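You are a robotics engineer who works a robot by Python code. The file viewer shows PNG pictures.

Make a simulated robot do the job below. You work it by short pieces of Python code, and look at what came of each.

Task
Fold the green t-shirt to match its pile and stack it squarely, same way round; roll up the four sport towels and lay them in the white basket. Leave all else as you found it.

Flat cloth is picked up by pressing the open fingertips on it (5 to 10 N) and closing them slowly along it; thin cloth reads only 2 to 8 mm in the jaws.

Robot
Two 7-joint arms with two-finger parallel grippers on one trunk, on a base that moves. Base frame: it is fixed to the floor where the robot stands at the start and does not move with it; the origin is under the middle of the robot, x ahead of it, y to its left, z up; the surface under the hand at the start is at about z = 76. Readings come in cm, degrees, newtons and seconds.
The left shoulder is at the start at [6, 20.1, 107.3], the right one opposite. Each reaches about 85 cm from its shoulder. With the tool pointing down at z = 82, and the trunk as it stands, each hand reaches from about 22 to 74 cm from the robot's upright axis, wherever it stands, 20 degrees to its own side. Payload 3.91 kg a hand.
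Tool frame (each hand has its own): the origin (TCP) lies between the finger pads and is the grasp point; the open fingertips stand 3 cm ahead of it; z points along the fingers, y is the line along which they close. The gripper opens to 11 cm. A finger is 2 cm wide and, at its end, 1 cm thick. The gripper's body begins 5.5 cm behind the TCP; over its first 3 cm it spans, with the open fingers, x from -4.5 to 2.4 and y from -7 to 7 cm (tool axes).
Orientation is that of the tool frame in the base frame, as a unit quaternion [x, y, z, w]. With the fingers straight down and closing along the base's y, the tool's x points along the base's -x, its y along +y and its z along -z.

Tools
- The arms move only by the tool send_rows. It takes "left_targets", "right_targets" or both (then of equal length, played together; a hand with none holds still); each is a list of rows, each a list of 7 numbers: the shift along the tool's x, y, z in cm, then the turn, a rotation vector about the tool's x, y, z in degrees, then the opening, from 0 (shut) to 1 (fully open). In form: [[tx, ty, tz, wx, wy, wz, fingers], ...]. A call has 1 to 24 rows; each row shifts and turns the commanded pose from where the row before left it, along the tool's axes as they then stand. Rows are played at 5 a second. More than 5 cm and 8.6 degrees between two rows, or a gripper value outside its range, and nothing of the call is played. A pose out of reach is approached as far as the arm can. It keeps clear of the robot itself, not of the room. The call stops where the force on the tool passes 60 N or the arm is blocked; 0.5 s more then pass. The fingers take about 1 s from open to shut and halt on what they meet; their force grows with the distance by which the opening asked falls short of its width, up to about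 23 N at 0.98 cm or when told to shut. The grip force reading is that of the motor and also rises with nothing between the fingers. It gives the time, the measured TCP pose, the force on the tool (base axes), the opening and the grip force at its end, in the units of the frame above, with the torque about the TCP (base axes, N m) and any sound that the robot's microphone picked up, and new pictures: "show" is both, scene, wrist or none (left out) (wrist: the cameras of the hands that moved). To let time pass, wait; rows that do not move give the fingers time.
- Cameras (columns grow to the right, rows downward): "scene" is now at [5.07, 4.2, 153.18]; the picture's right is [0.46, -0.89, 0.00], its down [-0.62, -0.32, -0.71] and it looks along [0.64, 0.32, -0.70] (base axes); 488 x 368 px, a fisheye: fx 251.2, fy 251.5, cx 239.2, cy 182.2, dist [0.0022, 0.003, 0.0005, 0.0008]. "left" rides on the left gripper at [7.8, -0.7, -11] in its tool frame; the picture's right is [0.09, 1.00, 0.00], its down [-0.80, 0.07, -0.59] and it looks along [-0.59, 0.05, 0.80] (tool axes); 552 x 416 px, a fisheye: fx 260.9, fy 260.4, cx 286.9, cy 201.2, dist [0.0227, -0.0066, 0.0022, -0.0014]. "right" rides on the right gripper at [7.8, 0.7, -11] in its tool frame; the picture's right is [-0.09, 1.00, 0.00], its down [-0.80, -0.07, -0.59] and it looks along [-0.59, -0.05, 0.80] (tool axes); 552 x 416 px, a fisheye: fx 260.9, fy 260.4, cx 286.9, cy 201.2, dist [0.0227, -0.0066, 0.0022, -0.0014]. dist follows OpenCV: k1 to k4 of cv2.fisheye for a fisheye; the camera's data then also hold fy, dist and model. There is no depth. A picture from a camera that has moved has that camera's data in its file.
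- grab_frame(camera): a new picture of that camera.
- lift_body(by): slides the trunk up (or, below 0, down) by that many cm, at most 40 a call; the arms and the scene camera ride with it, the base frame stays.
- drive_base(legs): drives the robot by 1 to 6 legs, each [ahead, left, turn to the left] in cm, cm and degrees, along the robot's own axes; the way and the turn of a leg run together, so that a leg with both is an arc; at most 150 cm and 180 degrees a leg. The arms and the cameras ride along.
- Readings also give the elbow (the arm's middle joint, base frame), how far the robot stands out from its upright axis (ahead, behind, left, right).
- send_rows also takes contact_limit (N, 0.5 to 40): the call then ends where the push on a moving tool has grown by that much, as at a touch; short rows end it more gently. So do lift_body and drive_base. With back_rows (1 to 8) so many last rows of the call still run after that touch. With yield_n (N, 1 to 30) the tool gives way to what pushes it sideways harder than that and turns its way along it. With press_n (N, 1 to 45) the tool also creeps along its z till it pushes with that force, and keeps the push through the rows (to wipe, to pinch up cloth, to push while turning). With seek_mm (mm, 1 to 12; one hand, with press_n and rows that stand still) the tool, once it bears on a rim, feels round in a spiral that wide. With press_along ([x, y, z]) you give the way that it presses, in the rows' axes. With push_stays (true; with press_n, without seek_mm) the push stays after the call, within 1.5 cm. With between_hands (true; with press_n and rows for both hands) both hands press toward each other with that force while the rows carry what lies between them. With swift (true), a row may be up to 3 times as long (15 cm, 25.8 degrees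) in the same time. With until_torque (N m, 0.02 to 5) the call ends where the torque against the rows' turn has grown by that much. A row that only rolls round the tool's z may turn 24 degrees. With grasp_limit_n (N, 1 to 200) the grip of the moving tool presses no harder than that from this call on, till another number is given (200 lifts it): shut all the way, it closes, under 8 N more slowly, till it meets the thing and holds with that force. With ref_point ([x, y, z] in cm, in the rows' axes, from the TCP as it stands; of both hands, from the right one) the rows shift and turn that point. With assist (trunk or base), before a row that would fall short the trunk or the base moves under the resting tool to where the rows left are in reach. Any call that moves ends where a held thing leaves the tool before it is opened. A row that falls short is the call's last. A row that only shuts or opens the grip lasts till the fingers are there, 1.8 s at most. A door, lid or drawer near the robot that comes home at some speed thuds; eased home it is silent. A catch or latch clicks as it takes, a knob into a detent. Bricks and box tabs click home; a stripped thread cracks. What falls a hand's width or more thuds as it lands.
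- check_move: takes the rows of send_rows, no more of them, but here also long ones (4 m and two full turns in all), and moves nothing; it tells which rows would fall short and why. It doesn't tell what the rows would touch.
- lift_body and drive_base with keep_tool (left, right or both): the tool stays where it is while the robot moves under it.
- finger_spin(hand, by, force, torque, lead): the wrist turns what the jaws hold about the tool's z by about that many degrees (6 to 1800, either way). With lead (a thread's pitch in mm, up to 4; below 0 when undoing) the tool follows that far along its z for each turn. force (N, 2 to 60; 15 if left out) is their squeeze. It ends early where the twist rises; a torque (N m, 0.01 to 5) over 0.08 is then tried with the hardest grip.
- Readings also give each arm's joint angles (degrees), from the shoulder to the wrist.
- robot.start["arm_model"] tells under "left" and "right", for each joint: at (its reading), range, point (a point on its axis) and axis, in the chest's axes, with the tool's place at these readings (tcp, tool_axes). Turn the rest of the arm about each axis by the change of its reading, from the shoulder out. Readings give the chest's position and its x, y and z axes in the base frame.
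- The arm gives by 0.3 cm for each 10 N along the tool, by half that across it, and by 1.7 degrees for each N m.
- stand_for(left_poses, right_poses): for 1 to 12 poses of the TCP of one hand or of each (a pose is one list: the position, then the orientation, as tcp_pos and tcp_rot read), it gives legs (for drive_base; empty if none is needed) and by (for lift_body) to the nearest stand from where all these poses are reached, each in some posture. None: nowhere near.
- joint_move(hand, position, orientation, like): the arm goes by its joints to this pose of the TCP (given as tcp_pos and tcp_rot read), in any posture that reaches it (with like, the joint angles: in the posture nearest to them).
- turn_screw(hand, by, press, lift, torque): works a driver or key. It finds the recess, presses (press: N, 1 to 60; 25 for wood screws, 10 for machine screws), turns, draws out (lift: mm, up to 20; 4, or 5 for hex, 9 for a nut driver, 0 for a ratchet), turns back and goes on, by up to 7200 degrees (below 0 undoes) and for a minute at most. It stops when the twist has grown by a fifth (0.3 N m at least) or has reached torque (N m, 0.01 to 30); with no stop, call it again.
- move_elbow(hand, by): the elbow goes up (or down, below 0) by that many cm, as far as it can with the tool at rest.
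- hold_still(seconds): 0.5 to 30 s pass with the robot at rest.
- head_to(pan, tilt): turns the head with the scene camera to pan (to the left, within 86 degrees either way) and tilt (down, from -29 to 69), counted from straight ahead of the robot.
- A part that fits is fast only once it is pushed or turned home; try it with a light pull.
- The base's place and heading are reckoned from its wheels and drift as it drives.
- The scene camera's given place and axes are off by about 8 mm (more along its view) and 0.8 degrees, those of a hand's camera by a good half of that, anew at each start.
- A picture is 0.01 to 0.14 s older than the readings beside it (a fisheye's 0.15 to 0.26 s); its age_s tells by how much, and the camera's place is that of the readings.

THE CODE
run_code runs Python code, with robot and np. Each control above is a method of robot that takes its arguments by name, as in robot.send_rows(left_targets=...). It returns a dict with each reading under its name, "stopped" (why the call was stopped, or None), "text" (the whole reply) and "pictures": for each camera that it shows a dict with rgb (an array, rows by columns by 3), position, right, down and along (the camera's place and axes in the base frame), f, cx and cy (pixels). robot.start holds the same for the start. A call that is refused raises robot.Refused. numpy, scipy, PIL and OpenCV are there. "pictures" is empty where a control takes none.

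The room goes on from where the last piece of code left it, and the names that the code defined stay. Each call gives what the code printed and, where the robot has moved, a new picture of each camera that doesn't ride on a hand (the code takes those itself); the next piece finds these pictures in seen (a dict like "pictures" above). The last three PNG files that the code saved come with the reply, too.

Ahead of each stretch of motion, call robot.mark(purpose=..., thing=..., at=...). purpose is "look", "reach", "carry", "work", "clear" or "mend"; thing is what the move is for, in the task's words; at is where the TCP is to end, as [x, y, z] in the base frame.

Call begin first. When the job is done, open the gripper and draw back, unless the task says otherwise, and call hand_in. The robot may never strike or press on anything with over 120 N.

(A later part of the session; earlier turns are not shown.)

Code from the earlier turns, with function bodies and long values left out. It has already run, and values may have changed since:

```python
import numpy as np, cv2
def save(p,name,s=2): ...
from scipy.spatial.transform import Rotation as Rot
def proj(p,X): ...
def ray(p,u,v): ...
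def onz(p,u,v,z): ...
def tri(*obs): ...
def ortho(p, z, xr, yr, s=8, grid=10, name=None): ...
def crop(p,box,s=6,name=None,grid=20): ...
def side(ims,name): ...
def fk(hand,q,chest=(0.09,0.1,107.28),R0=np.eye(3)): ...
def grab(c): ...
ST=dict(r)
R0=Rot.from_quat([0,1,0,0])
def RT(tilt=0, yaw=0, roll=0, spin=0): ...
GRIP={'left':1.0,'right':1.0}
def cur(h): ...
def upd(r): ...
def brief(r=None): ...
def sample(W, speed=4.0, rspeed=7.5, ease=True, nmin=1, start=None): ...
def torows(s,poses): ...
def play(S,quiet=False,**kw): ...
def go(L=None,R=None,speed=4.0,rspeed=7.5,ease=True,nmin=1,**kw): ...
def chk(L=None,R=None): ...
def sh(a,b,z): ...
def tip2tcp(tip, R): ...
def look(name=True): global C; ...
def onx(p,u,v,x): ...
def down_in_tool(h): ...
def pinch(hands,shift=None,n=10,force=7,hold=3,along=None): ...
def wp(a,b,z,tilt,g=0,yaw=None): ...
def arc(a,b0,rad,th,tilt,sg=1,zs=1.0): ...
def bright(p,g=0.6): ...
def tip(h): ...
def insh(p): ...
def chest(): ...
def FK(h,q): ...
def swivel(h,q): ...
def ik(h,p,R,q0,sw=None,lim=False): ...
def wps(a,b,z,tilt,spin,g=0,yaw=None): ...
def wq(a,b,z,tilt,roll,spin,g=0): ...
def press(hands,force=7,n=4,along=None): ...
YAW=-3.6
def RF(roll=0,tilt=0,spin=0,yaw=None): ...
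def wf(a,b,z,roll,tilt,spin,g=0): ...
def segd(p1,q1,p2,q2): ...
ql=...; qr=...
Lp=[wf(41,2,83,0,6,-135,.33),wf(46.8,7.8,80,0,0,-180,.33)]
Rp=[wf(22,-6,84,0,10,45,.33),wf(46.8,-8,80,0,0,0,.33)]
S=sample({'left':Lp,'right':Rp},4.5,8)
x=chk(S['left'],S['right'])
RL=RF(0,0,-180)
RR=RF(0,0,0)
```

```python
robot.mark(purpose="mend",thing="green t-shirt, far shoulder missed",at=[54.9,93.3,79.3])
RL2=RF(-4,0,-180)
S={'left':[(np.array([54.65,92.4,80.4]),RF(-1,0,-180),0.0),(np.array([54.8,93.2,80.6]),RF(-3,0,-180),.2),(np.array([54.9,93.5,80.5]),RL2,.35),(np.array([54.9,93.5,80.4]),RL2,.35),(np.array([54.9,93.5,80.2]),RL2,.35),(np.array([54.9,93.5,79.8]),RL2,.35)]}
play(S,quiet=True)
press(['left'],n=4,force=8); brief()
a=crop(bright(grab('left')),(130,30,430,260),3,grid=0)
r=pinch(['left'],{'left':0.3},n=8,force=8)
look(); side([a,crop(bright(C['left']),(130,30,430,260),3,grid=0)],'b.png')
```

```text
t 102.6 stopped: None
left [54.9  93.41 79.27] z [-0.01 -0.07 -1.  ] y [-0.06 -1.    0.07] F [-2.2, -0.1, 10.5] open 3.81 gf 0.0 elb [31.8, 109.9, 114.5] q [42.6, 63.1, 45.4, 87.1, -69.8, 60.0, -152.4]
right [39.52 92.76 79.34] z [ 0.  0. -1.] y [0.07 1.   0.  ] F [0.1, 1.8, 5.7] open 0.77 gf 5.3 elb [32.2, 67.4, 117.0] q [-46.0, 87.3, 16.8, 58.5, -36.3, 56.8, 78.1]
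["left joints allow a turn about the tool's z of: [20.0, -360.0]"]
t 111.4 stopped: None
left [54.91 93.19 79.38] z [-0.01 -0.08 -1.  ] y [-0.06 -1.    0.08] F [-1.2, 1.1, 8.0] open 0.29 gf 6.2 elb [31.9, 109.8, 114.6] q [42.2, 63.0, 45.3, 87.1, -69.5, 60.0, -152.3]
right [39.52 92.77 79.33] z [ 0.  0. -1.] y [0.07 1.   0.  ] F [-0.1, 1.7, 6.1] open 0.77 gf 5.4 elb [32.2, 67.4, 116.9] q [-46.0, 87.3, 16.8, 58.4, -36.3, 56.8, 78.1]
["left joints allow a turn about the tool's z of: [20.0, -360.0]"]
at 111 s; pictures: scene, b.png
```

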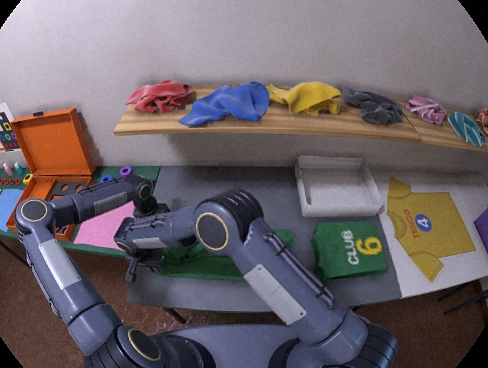

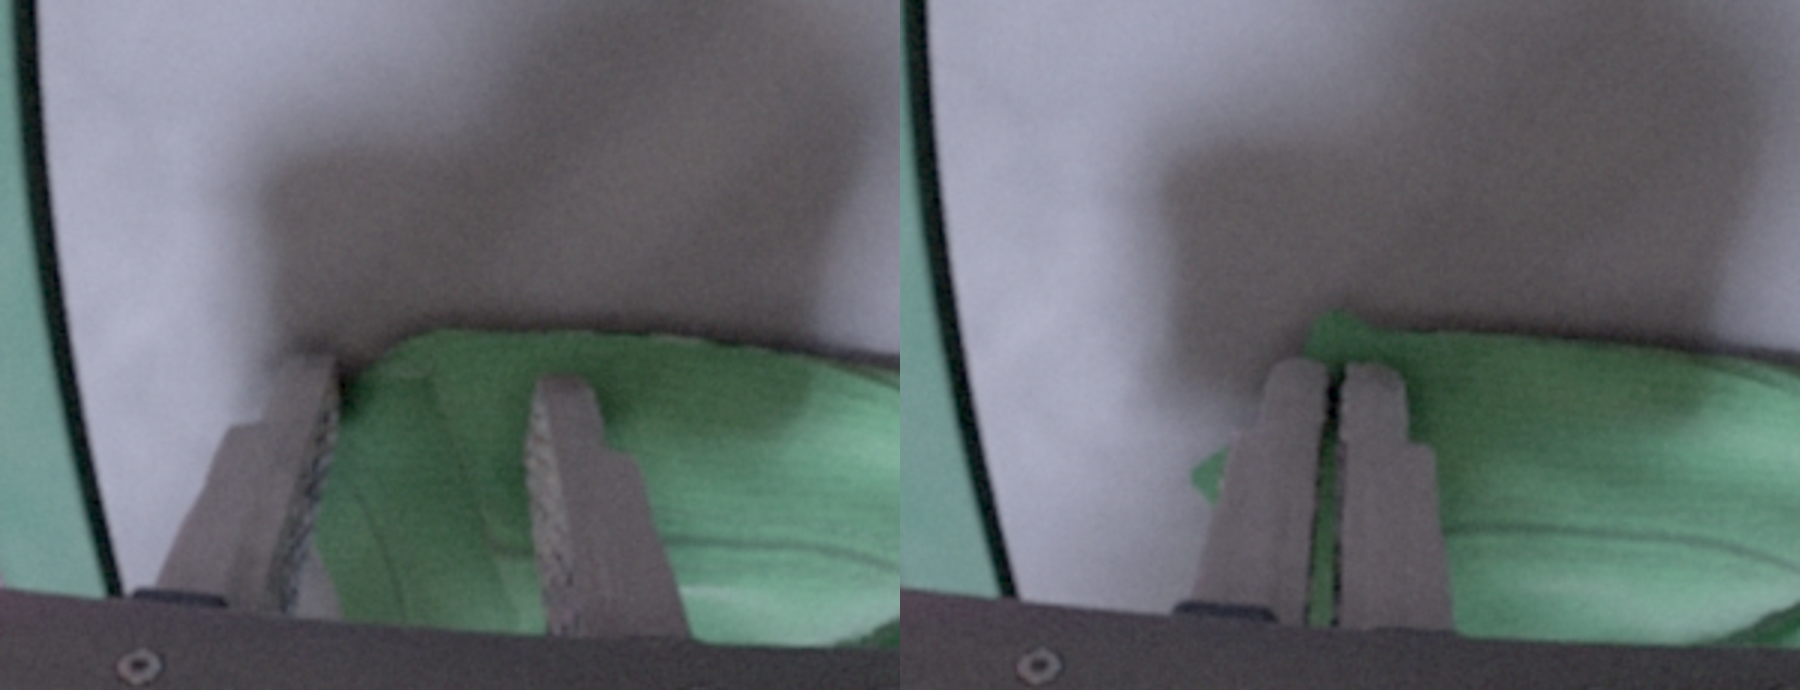

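```python
robot.mark(purpose="work",thing="green t-shirt, fold collar over hem",at=[52,50,80.5])
Lp=[wf(42.5,7.9,80.5,2,2,-180),wf(33,7.9,89.5,16,8,-180)]
Rp=[wf(41.7,-7.5,80.5,5,0,0),wf(32.6,-7.5,89.5,18,4,0)]
S=sample({'left':Lp,'right':Rp},2.8,6)
x=chk(S['left'],S['right'])
if x['text'].startswith('every'):
    r=play(S)
    look(); save(C['scene'],'a.png',2)
    side([crop(bright(C['left']),(0,0,552,260),2,grid=0),crop(bright(C['right']),(50,0,450,260),2,grid=0)],'b.png')
```

```text
every row is in reach
t 113.6 stopped: None
left [53.5  78.77 91.98] z [ 0.16  0.26 -0.95] y [-0.06 -0.96 -0.28] F [1.4, 0.0, -0.3] open 0.26 gf 4.9 elb [35.6, 97.8, 124.3] q [12.3, 52.7, 43.2, 97.0, -75.6, 75.5, -119.9]
right [38.37 79.24 91.99] z [ 0.09  0.3  -0.95] y [0.05 0.95 0.31] F [0.3, 0.1, 0.1] open 0.67 gf 2.6 elb [30.2, 50.4, 132.3] q [-31.8, 49.6, 17.6, 105.5, -38.8, 30.0, 79.5]
["left joints allow a turn about the tool's z of: [50.0, -340.0]", "right joints allow a turn about the tool's z of: [180.0, -270.0]"]
at 114 s; pictures: scene, a.png, b.png
```

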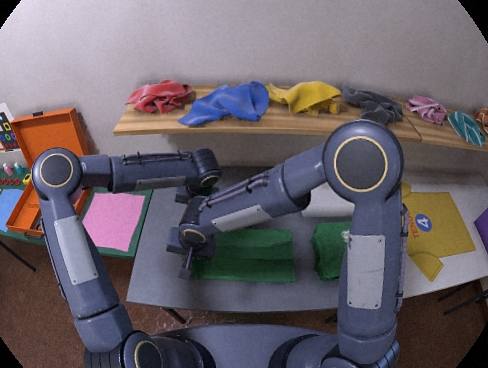

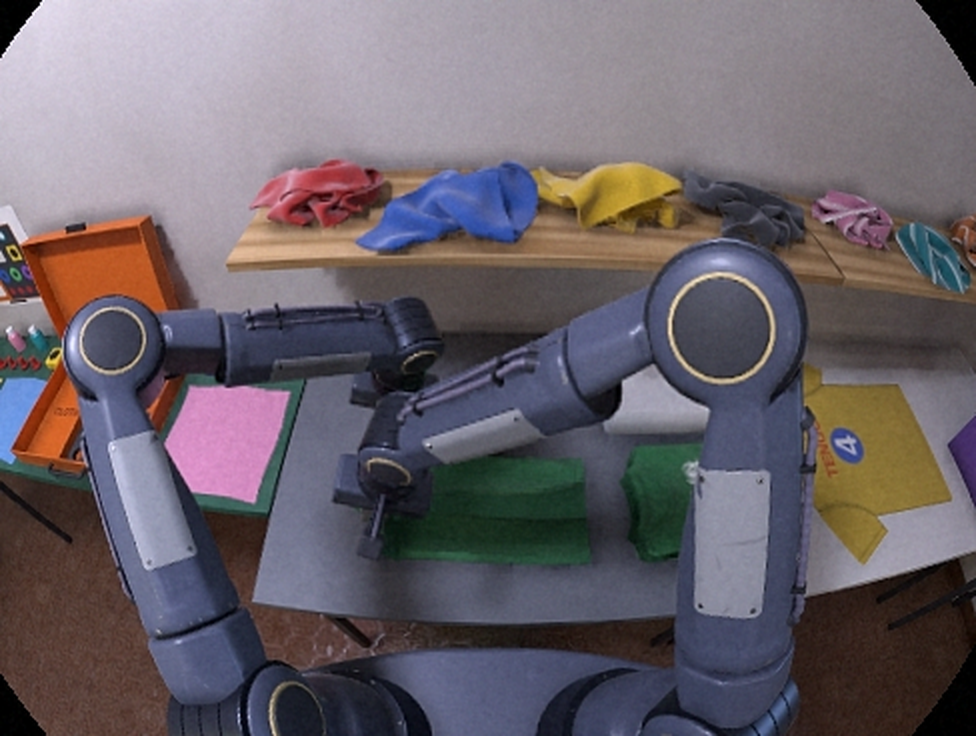

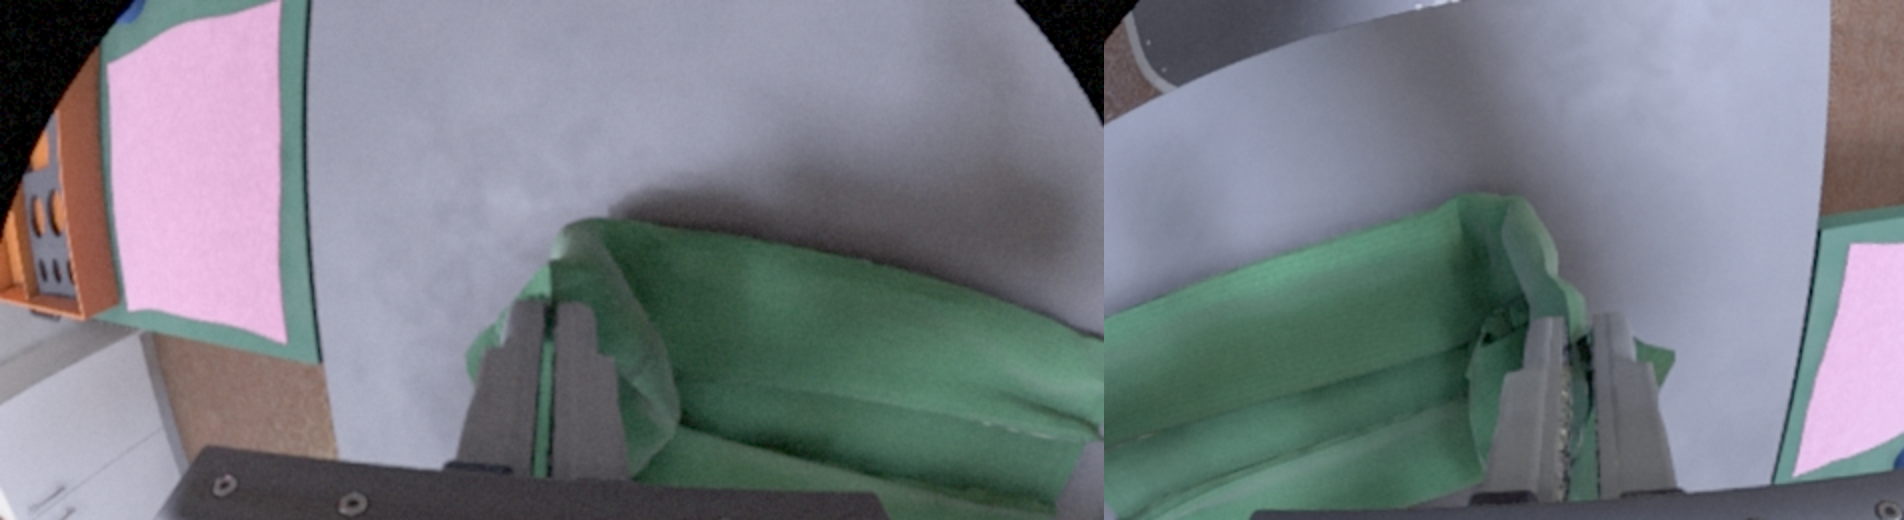

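```python
r=upd(robot.drive_base(legs=[[-0.6,-16,0]])); print(ST['robot x, y, heading'],ST['chest position'],ST['stopped'])
print(insh(np.array(ST['left_tcp_pos'])),insh(np.array(ST['right_tcp_pos'])))
Lp=[wf(12,7.9,85.5,28,6,-180),wf(5.5,7.9,79.8,38,2,-180)]
Rp=[wf(12,-7.5,85.5,30,2,0),wf(5.5,-7.5,79.8,40,0,0)]
S=sample({'left':Lp,'right':Rp},2.4,6)
x=chk(S['left'],S['right'])
if x['text'].startswith('every'):
    r=play(S)
    look(); ortho(C['scene'],77.2,(20,70),(10,90),12,5,'a.png')
    side([crop(bright(C['left']),(0,0,552,260),2,grid=0),crop(bright(C['right']),(0,0,452,260),2,grid=0)],'b.png')
```

```text
[1.53, 50.2, -1.5] [2.08, 50.24, 107.01] None
[16.31  7.53 91.93] [15.77 -7.61 91.95]
every row is in reach
t 118.6 stopped: None
left [52.14 50.28 82.18] z [ 0.08  0.61 -0.79] y [-0.05 -0.78 -0.62] F [2.1, -0.9, -0.3] open 0.26 gf 5.1 elb [40.5, 62.9, 114.1] q [-14.8, 82.5, 30.7, 68.5, -78.0, 94.4, -111.7]
right [36.86 51.2  81.99] z [ 0.04  0.64 -0.76] y [0.05 0.76 0.64] F [0.3, 0.2, -0.1] open 0.67 gf 2.4 elb [35.5, 19.1, 122.6] q [8.3, 57.6, 20.7, 123.2, -53.6, -3.0, 58.3]
["left joints allow a turn about the tool's z of: [60.0, -290.0]", "right joints allow a turn about the tool's z of: [260.0, -270.0]"]
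at 121 s; pictures: scene, a.png
```

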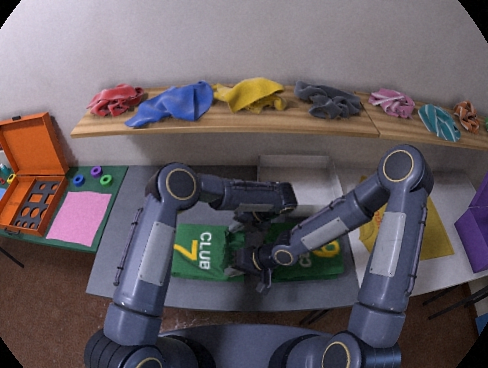

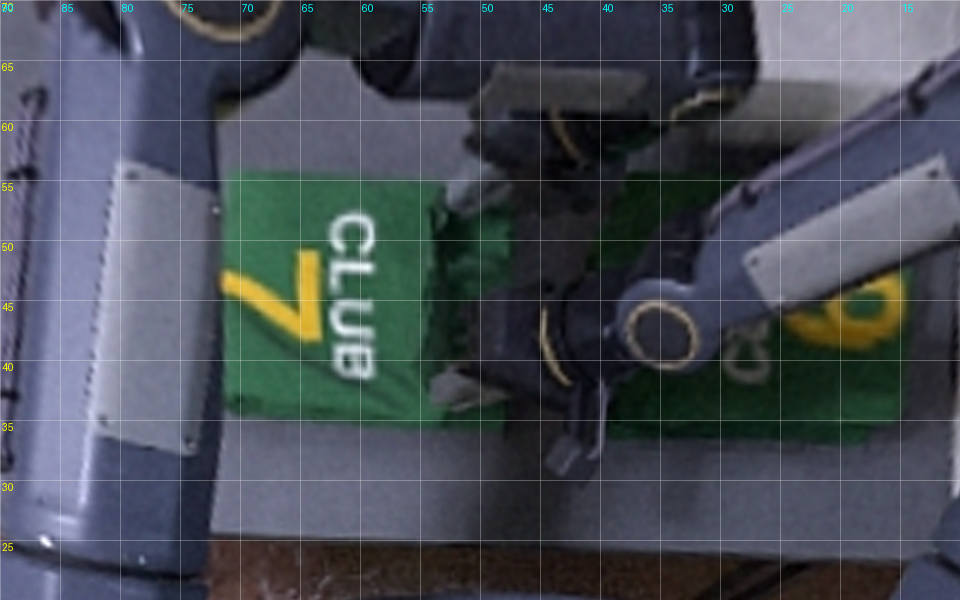

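```python
side([crop(bright(C['left']),(0,0,552,260),2,grid=20),crop(bright(C['right']),(100,0,552,260),2,grid=20)],'b2.png')
side([ortho(C['left'],77,(36,64),(40,80),16,2),ortho(C['right'],77,(26,54),(40,80),16,2)],'c2.png')
```

```text
at 121 s; pictures: c2.png
```

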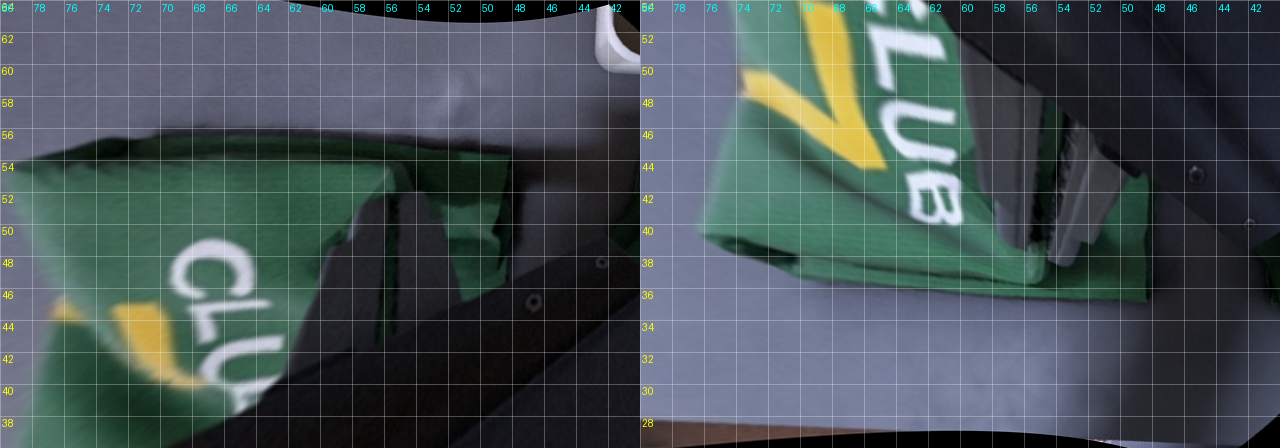

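```python
S=sample({'left':[wf(4.9,8.0,78.2,30,0,-180)],'right':[wf(4.9,-7.5,78.2,31,0,0)]},1.2,4)
for h in S: S[h]+=[(S[h][-1][0],S[h][-1][1],.16)]
st={h:S[h][-1] for h in S}
S2_=sample({'left':[wf(1.2,8.0,78.0,22,0,-180,.16),wf(0.8,8.0,80.5,10,0,-180,.25),wf(2.6,7.8,81.5,4,0,-180,.36)],'right':[wf(1.2,-7.5,78.0,22,0,0,.16),wf(0.8,-7.5,80.5,10,0,0,.25),wf(2.6,-7.5,81.5,4,0,0,.36)]},2.0,6,start=st)
for h in S: S[h]+=S2_[h]
x=chk(S['left'],S['right'])
if x['text'].startswith('every'):
    r=play(S)
    look(); ortho(C['scene'],77.5,(20,70),(10,90),12,5,'a.png')
    side([crop(bright(C['left']),(0,0,552,260),2,grid=0),crop(bright(C['right']),(100,0,552,260),2,grid=0)],'b.png')
    side([ortho(C['left'],77,(40,62),(40,64),24,2),ortho(C['right'],77,(28,50),(40,64),24,2)],'c.png')
```

```text
every row is in reach
t 125.4 stopped: None
left [52.05 49.26 84.51] z [ 0.01  0.07 -1.  ] y [-0.06 -1.   -0.07] F [0.4, 0.0, -0.3] open 4.0 gf 0.0 elb [40.5, 74.9, 115.9] q [3.9, 72.6, 46.0, 82.7, -73.0, 73.3, -115.3]
right [36.79 50.3  84.51] z [ 0.    0.07 -1.  ] y [0.06 1.   0.07] F [0.0, 0.1, 0.3] open 3.97 gf 0.2 elb [31.0, 32.6, 131.2] q [-25.8, 50.6, 7.1, 115.4, -42.2, 29.2, 72.8]
["left joints allow a turn about the tool's z of: [50.0, -340.0]", "right joints allow a turn about the tool's z of: [190.0, -270.0]"]
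at 125 s; pictures: scene, a.png, c.png
```

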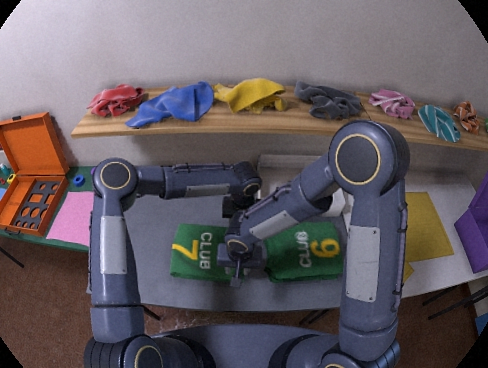

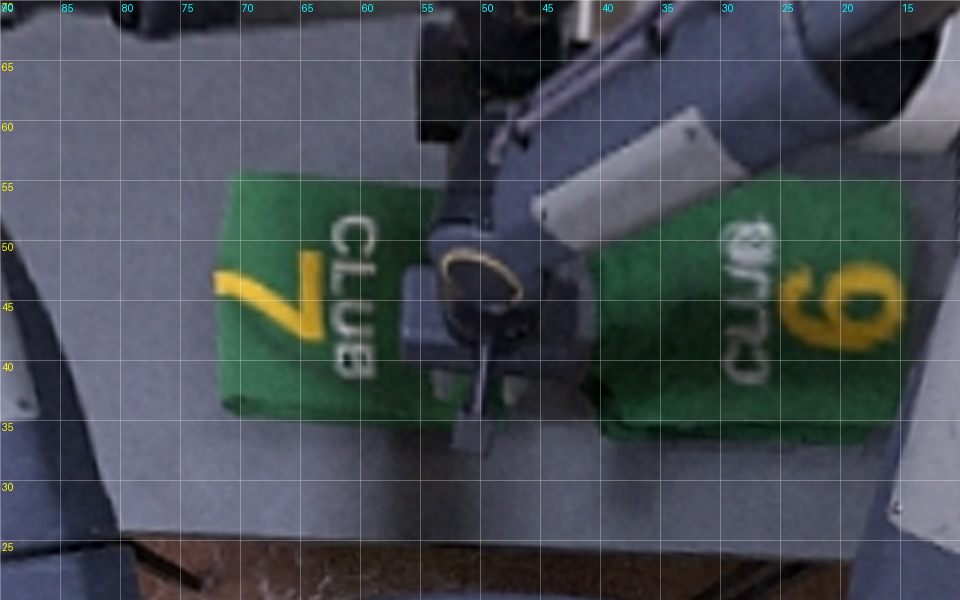

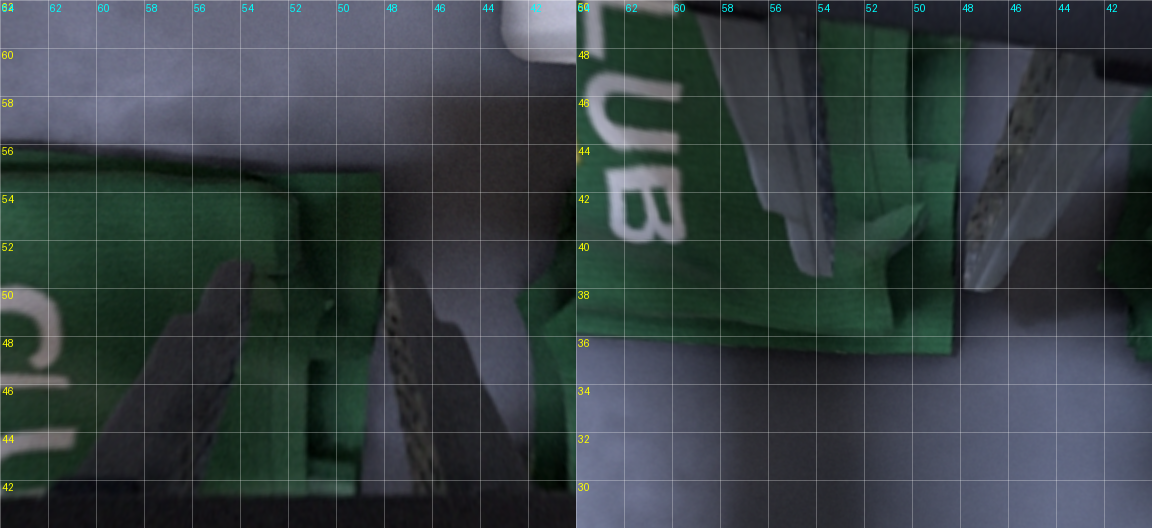

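```python
crop(bright(C['left'],.5),(100,20,460,260),4,'l1.png',grid=0); crop(bright(C['right'],.5),(130,20,490,260),4,'r1.png',grid=0)
```

```text
at 125 s; pictures: l1.png, r1.png
```

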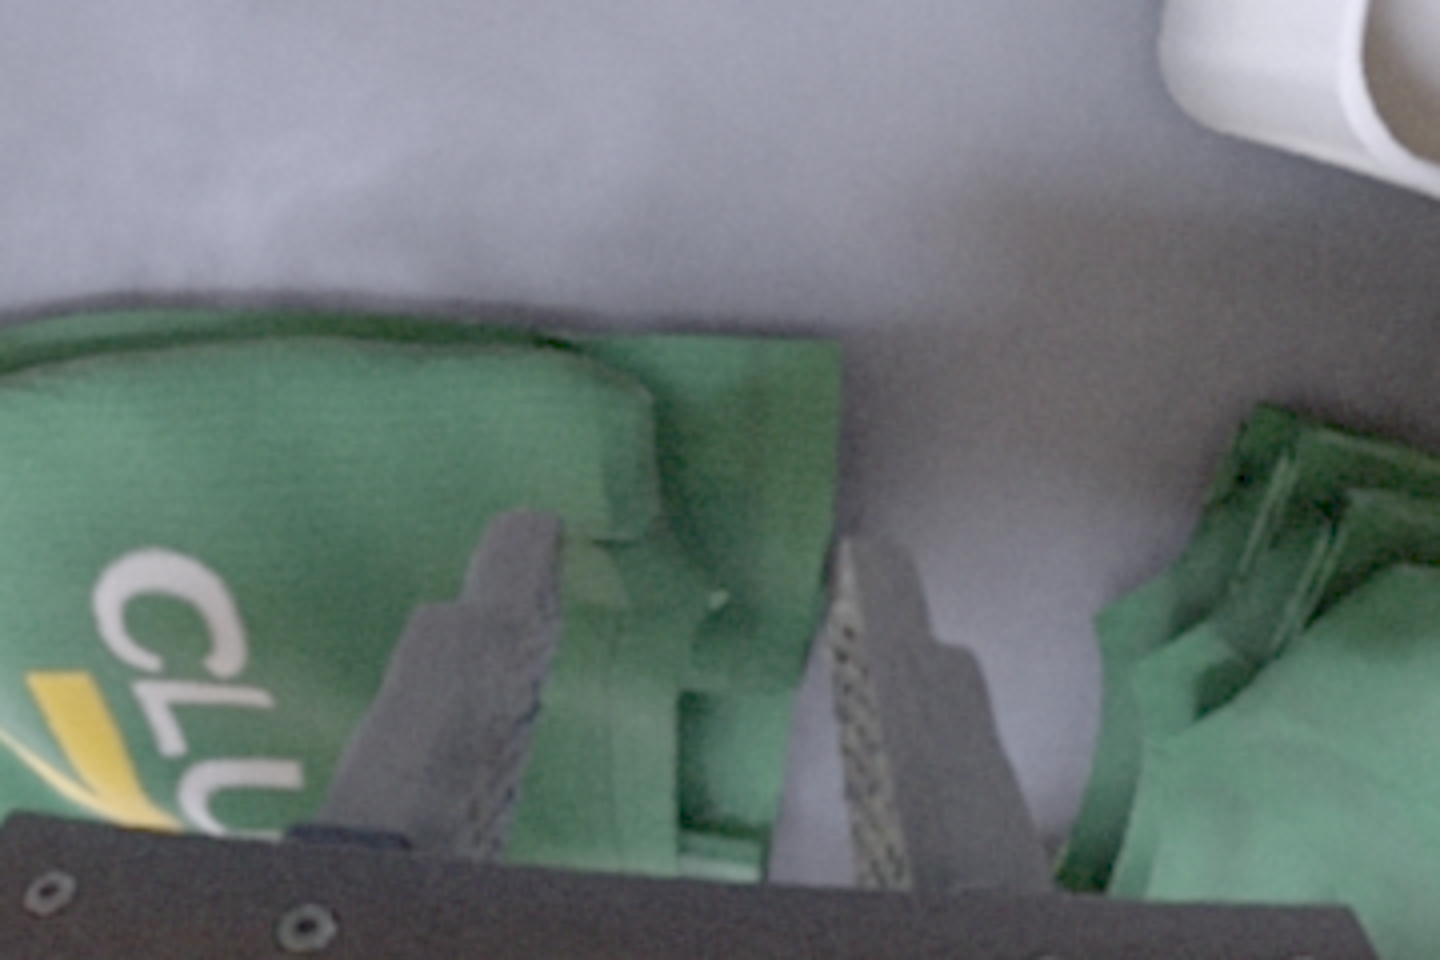

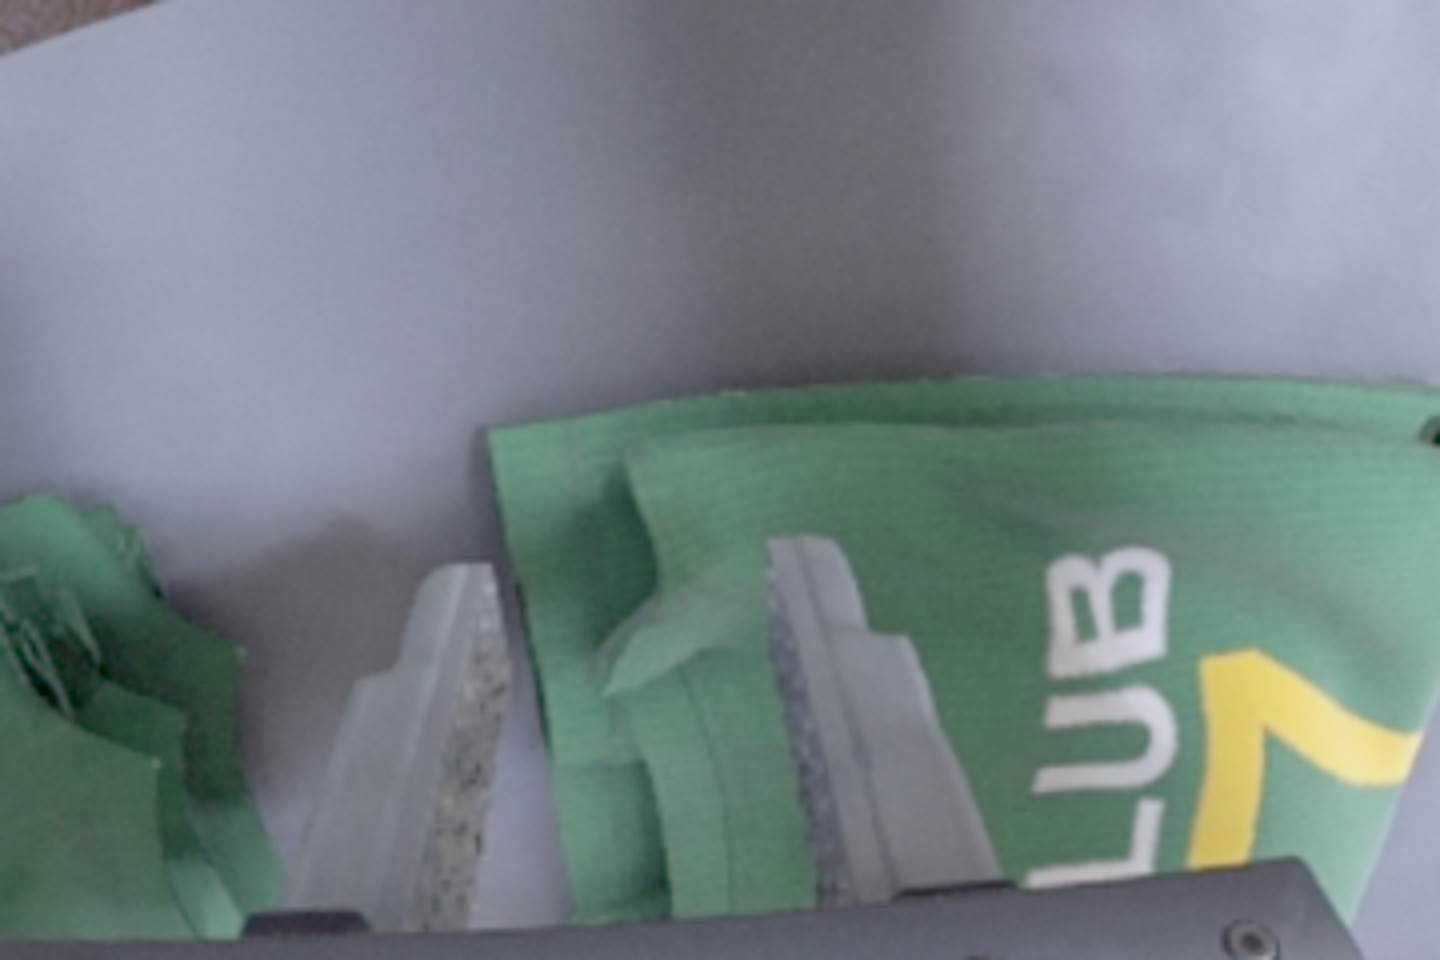

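```python
robot.mark(purpose="work",thing="green t-shirt, draw the collar level with the hem",at=[52.5,50.9,79.8])
RL=RF(0,0,-180); RR=RF(0,0,0)
r=go([((52.6,52.9,83),RL,.4),((52.6,53.0,80.7),RL,.4)],[((38.3,53.2,83),RR,.4),((38.3,53.3,80.7),RR,.4)],speed=2.2,quiet=True)
press(['left','right'],n=5,force=2.5); brief()
r=upd(robot.send_rows(left_targets=[[0,.42,0,0,0,0,.4]]*5+[[0,0,0,0,0,0,.4]],right_targets=[[0,-.42,0,0,0,0,.4]]*5+[[0,0,0,0,0,0,.4]],press_n=2.5)); brief()
look()
side([crop(bright(C['left'],.5),(100,20,460,260),2,grid=0),crop(bright(C['right'],.5),(130,20,490,260),2,grid=0)],'l1.png')
side([ortho(C['left'],76.6,(40,62),(40,64),24,2),ortho(C['right'],76.6,(28,50),(40,64),24,2)],'r1.png')
```

```text
t 129.6 stopped: None
left [52.57 53.02 80.38] z [-0. -0. -1.] y [-0.06 -1.    0.  ] F [0.5, 0.5, 0.9] open 4.42 gf 0.3 elb [40.2, 78.7, 113.9] q [11.4, 73.5, 43.9, 85.6, -75.0, 65.5, -119.0]
right [38.31 53.25 80.36] z [ 0.   -0.01 -1.  ] y [ 0.06  1.   -0.01] F [0.0, -0.2, 0.6] open 4.38 gf 0.3 elb [33.0, 38.0, 127.7] q [-31.0, 61.1, 4.1, 106.2, -42.5, 31.3, 75.8]
["left joints allow a turn about the tool's z of: [50.0, -350.0]", "right joints allow a turn about the tool's z of: [180.0, -270.0]"]
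t 131.4 stopped: None
left [52.46 50.89 80.22] z [-0. -0. -1.] y [-0.06 -1.    0.  ] F [0.2, 0.9, 1.3] open 4.42 gf 0.0 elb [40.7, 76.9, 113.6] q [8.5, 75.1, 43.6, 83.7, -74.7, 65.8, -117.6]
right [38.19 51.16 79.97] z [ 0. -0. -1.] y [ 0.06  1.   -0.  ] F [0.3, 0.8, 1.6] open 4.38 gf 0.1 elb [33.0, 37.0, 127.9] q [-29.6, 60.0, 2.4, 109.0, -43.7, 28.8, 75.1]
["left joints allow a turn about the tool's z of: [50.0, -350.0]", "right joints allow a turn about the tool's z of: [190.0, -270.0]"]
at 134 s; pictures: scene, l1.png, r1.png
```

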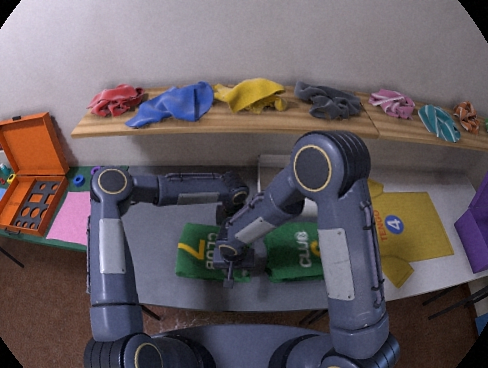

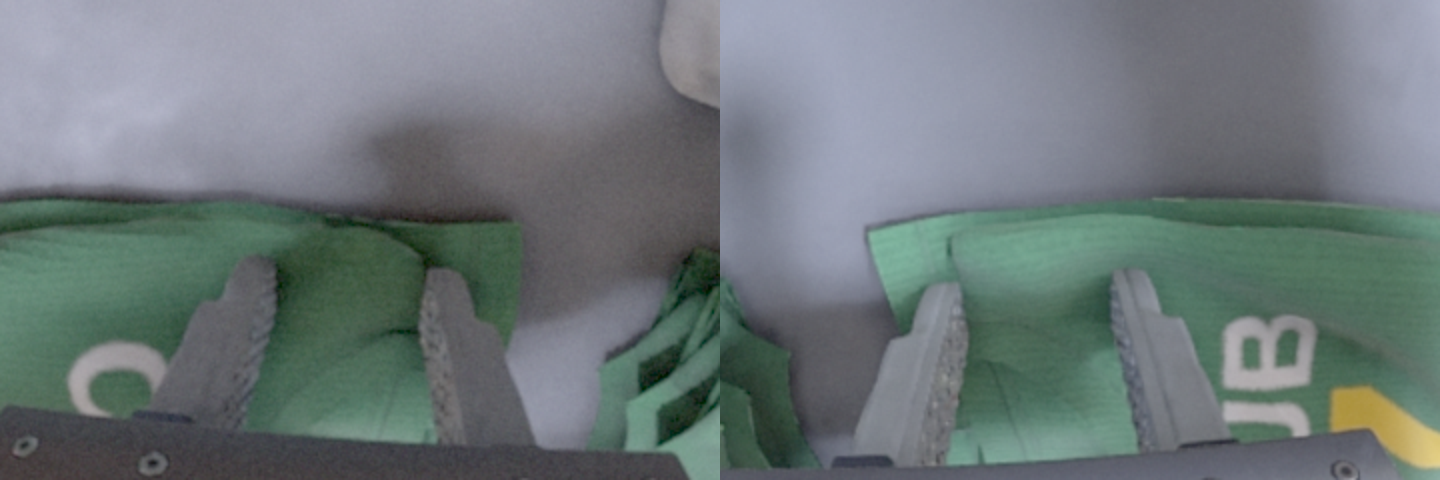

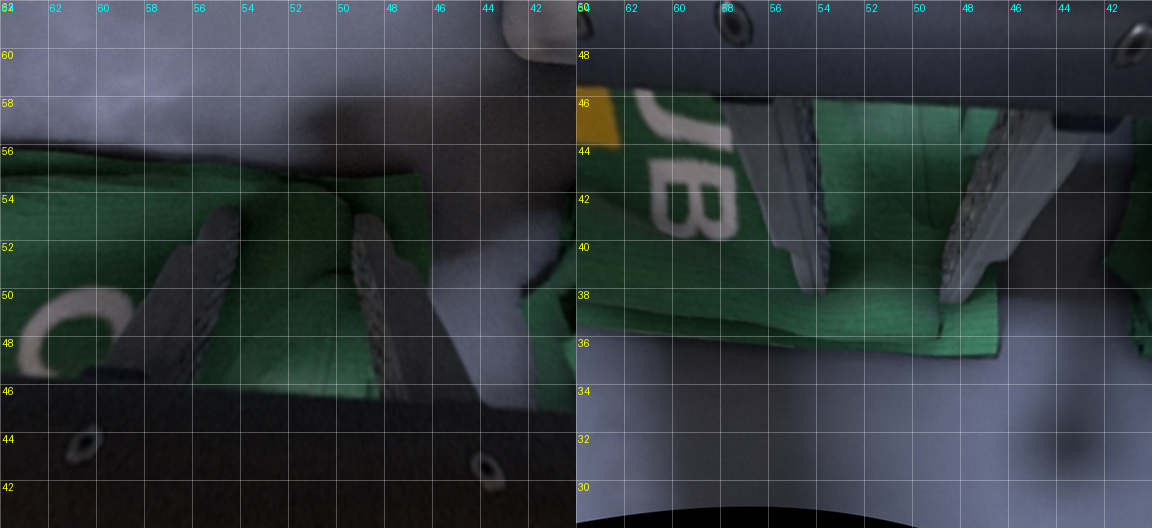

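```python
n=8
Lr=[[0,0,0,2,0,0,.4]]*2+[[0,-1.9/n,0,0,0,0,float(.4*(1-(i+1)/n))] for i in range(n)]+[[0,0,0,0,0,0,0]]*2
Rr=[[0,0,0,-1,0,0,.4]]*2+[[0,1.9/n,0,0,0,0,float(.4*(1-(i+1)/n))] for i in range(n)]+[[0,0,0,0,0,0,0]]*2
r=upd(robot.send_rows(left_targets=Lr,right_targets=Rr,press_n=3.5)); GRIP['left']=GRIP['right']=0.; brief()
look()
side([crop(bright(C['left'],.5),(100,20,460,260),2,grid=0),crop(bright(C['right'],.5),(130,20,490,260),2,grid=0)],'l1.png')
side([ortho(C['left'],76.6,(40,62),(40,64),24,2),ortho(C['right'],76.6,(28,50),(40,64),24,2)],'r1.png')
```

```text
t 140.1 stopped: None
left [52.55 52.75 80.11] z [-0.    0.07 -1.  ] y [-0.06 -1.   -0.07] F [0.3, -1.4, 3.8] open 0.64 gf 18.9 elb [40.6, 76.7, 114.3] q [7.9, 74.0, 41.4, 83.9, -75.0, 67.8, -117.6]
right [38.26 53.04 79.86] z [ 0.    0.03 -1.  ] y [0.06 1.   0.03] F [0.7, -0.8, 3.3] open 0.8 gf 4.1 elb [33.2, 37.7, 127.5] q [-30.2, 61.2, 3.4, 107.3, -42.9, 27.9, 75.4]
["left joints allow a turn about the tool's z of: [50.0, -340.0]", "right joints allow a turn about the tool's z of: [190.0, -270.0]"]
at 140 s; pictures: scene, l1.png, r1.png
```

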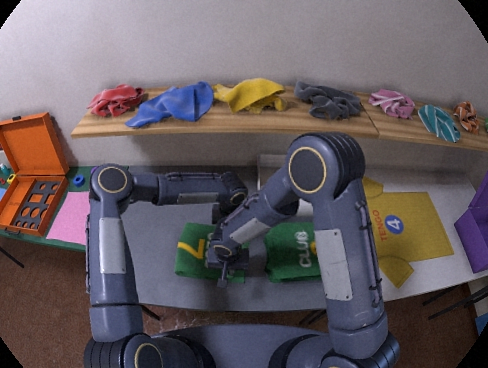

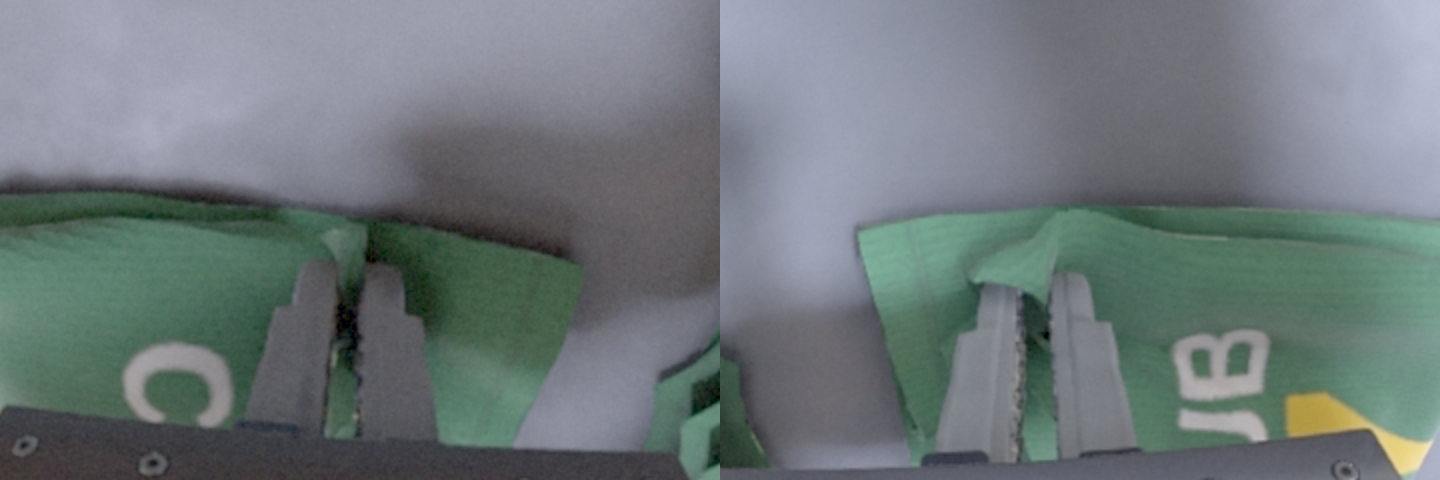

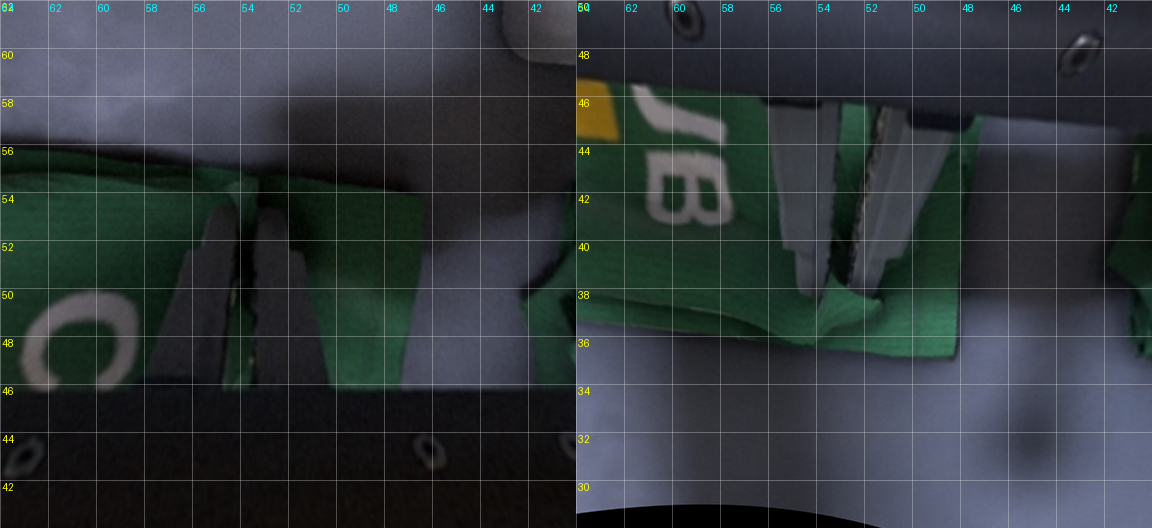

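```python
pl,Rl,_=cur('left'); pr,Rr_,_=cur('right')
r=go([(pl+[0,-.4,1.4],Rl,0),(pl+[-.1,-2.4,1.0],Rl,0)],[(pr+[0,-.4,1.4],Rr_,0),(pr+[-.1,-2.2,1.1],Rr_,0)],speed=1.0)
look()
side([crop(bright(C['left'],.5),(100,20,460,260),2,grid=0),crop(bright(C['right'],.5),(130,20,490,260),2,grid=0)],'l1.png')
side([ortho(C['left'],76.6,(40,62),(40,64),24,2),ortho(C['right'],76.6,(28,50),(40,64),24,2)],'r1.png')
```

```text
t 141.5 stopped: None
left [52.45 50.41 81.05] z [-0.    0.07 -1.  ] y [-0.06 -1.   -0.07] F [0.2, 0.2, 0.2] open 0.61 gf 18.3 elb [40.8, 74.8, 114.7] q [4.4, 74.6, 41.7, 81.9, -73.6, 69.1, -116.4]
right [38.17 50.86 80.88] z [ 0.01  0.03 -1.  ] y [0.06 1.   0.03] F [0.5, 0.6, 0.4] open 0.38 gf 21.9 elb [32.7, 35.8, 128.7] q [-28.3, 57.7, 2.9, 110.7, -43.2, 27.3, 73.6]
["left joints allow a turn about the tool's z of: [50.0, -340.0]", "right joints allow a turn about the tool's z of: [190.0, -260.0]"]
at 144 s; pictures: scene, l1.png, r1.png
```

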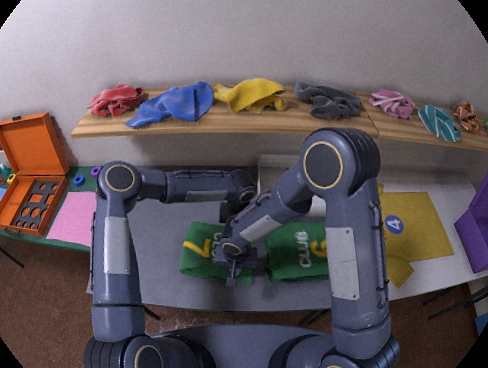

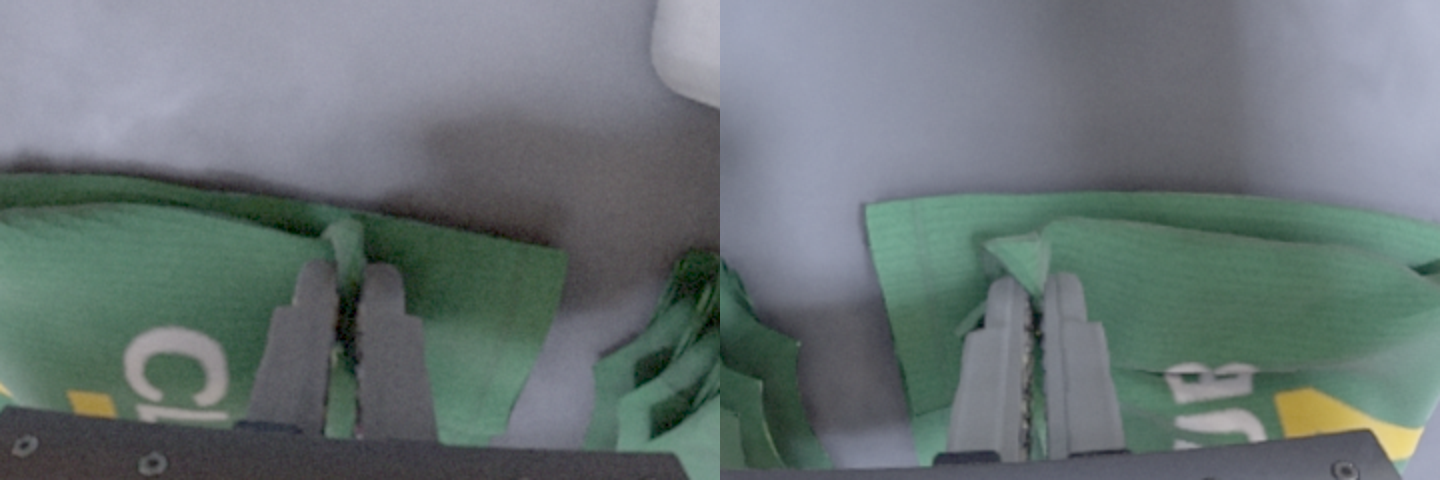

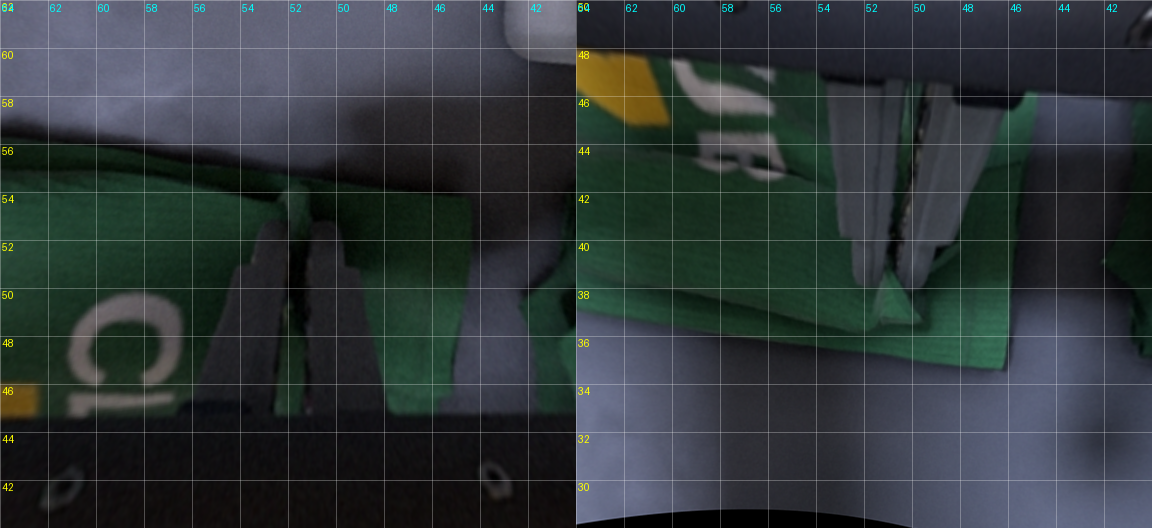

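```python
pl,Rl,_=cur('left'); pr,Rr_,_=cur('right')
r=go([(pl+[0.2,1.5,4],RF(4,0,-180),0),(pl+[.5,3.2,8.5],RF(8,0,-180),0)],[(pr+[0,1.5,4],RF(4,0,0),0),(pr+[0,3.2,8.5],RF(8,0,0),0)],speed=2.0)
look()
side([crop(bright(C['left'],.5),(60,20,460,260),2,grid=0),crop(bright(C['right'],.5),(130,20,530,260),2,grid=0)],'l1.png')
side([ortho(C['left'],76.6,(40,62),(40,74),20,2),ortho(C['right'],76.6,(28,50),(40,74),20,2)],'r1.png')
ortho(C['scene'],77.5,(25,65),(35,80),16,5,'a.png');
```

```text
t 147.8 stopped: None
left [52.88 53.58 89.5 ] z [ 0.02  0.14 -0.99] y [-0.06 -0.99 -0.14] F [0.1, -0.2, -0.4] open 0.61 gf 18.1 elb [38.7, 77.1, 119.9] q [5.2, 64.3, 45.6, 84.4, -68.8, 77.8, -119.8]
right [38.2  54.07 89.38] z [ 0.01  0.14 -0.99] y [0.06 0.99 0.14] F [0.6, 0.3, -0.2] open 0.38 gf 20.5 elb [29.6, 31.5, 132.5] q [-26.0, 46.8, 12.6, 110.1, -34.5, 35.9, 67.8]
["left joints allow a turn about the tool's z of: [50.0, -340.0]", "right joints allow a turn about the tool's z of: [190.0, -260.0]"]
at 148 s; pictures: scene, l1.png, r1.png, a.png
```

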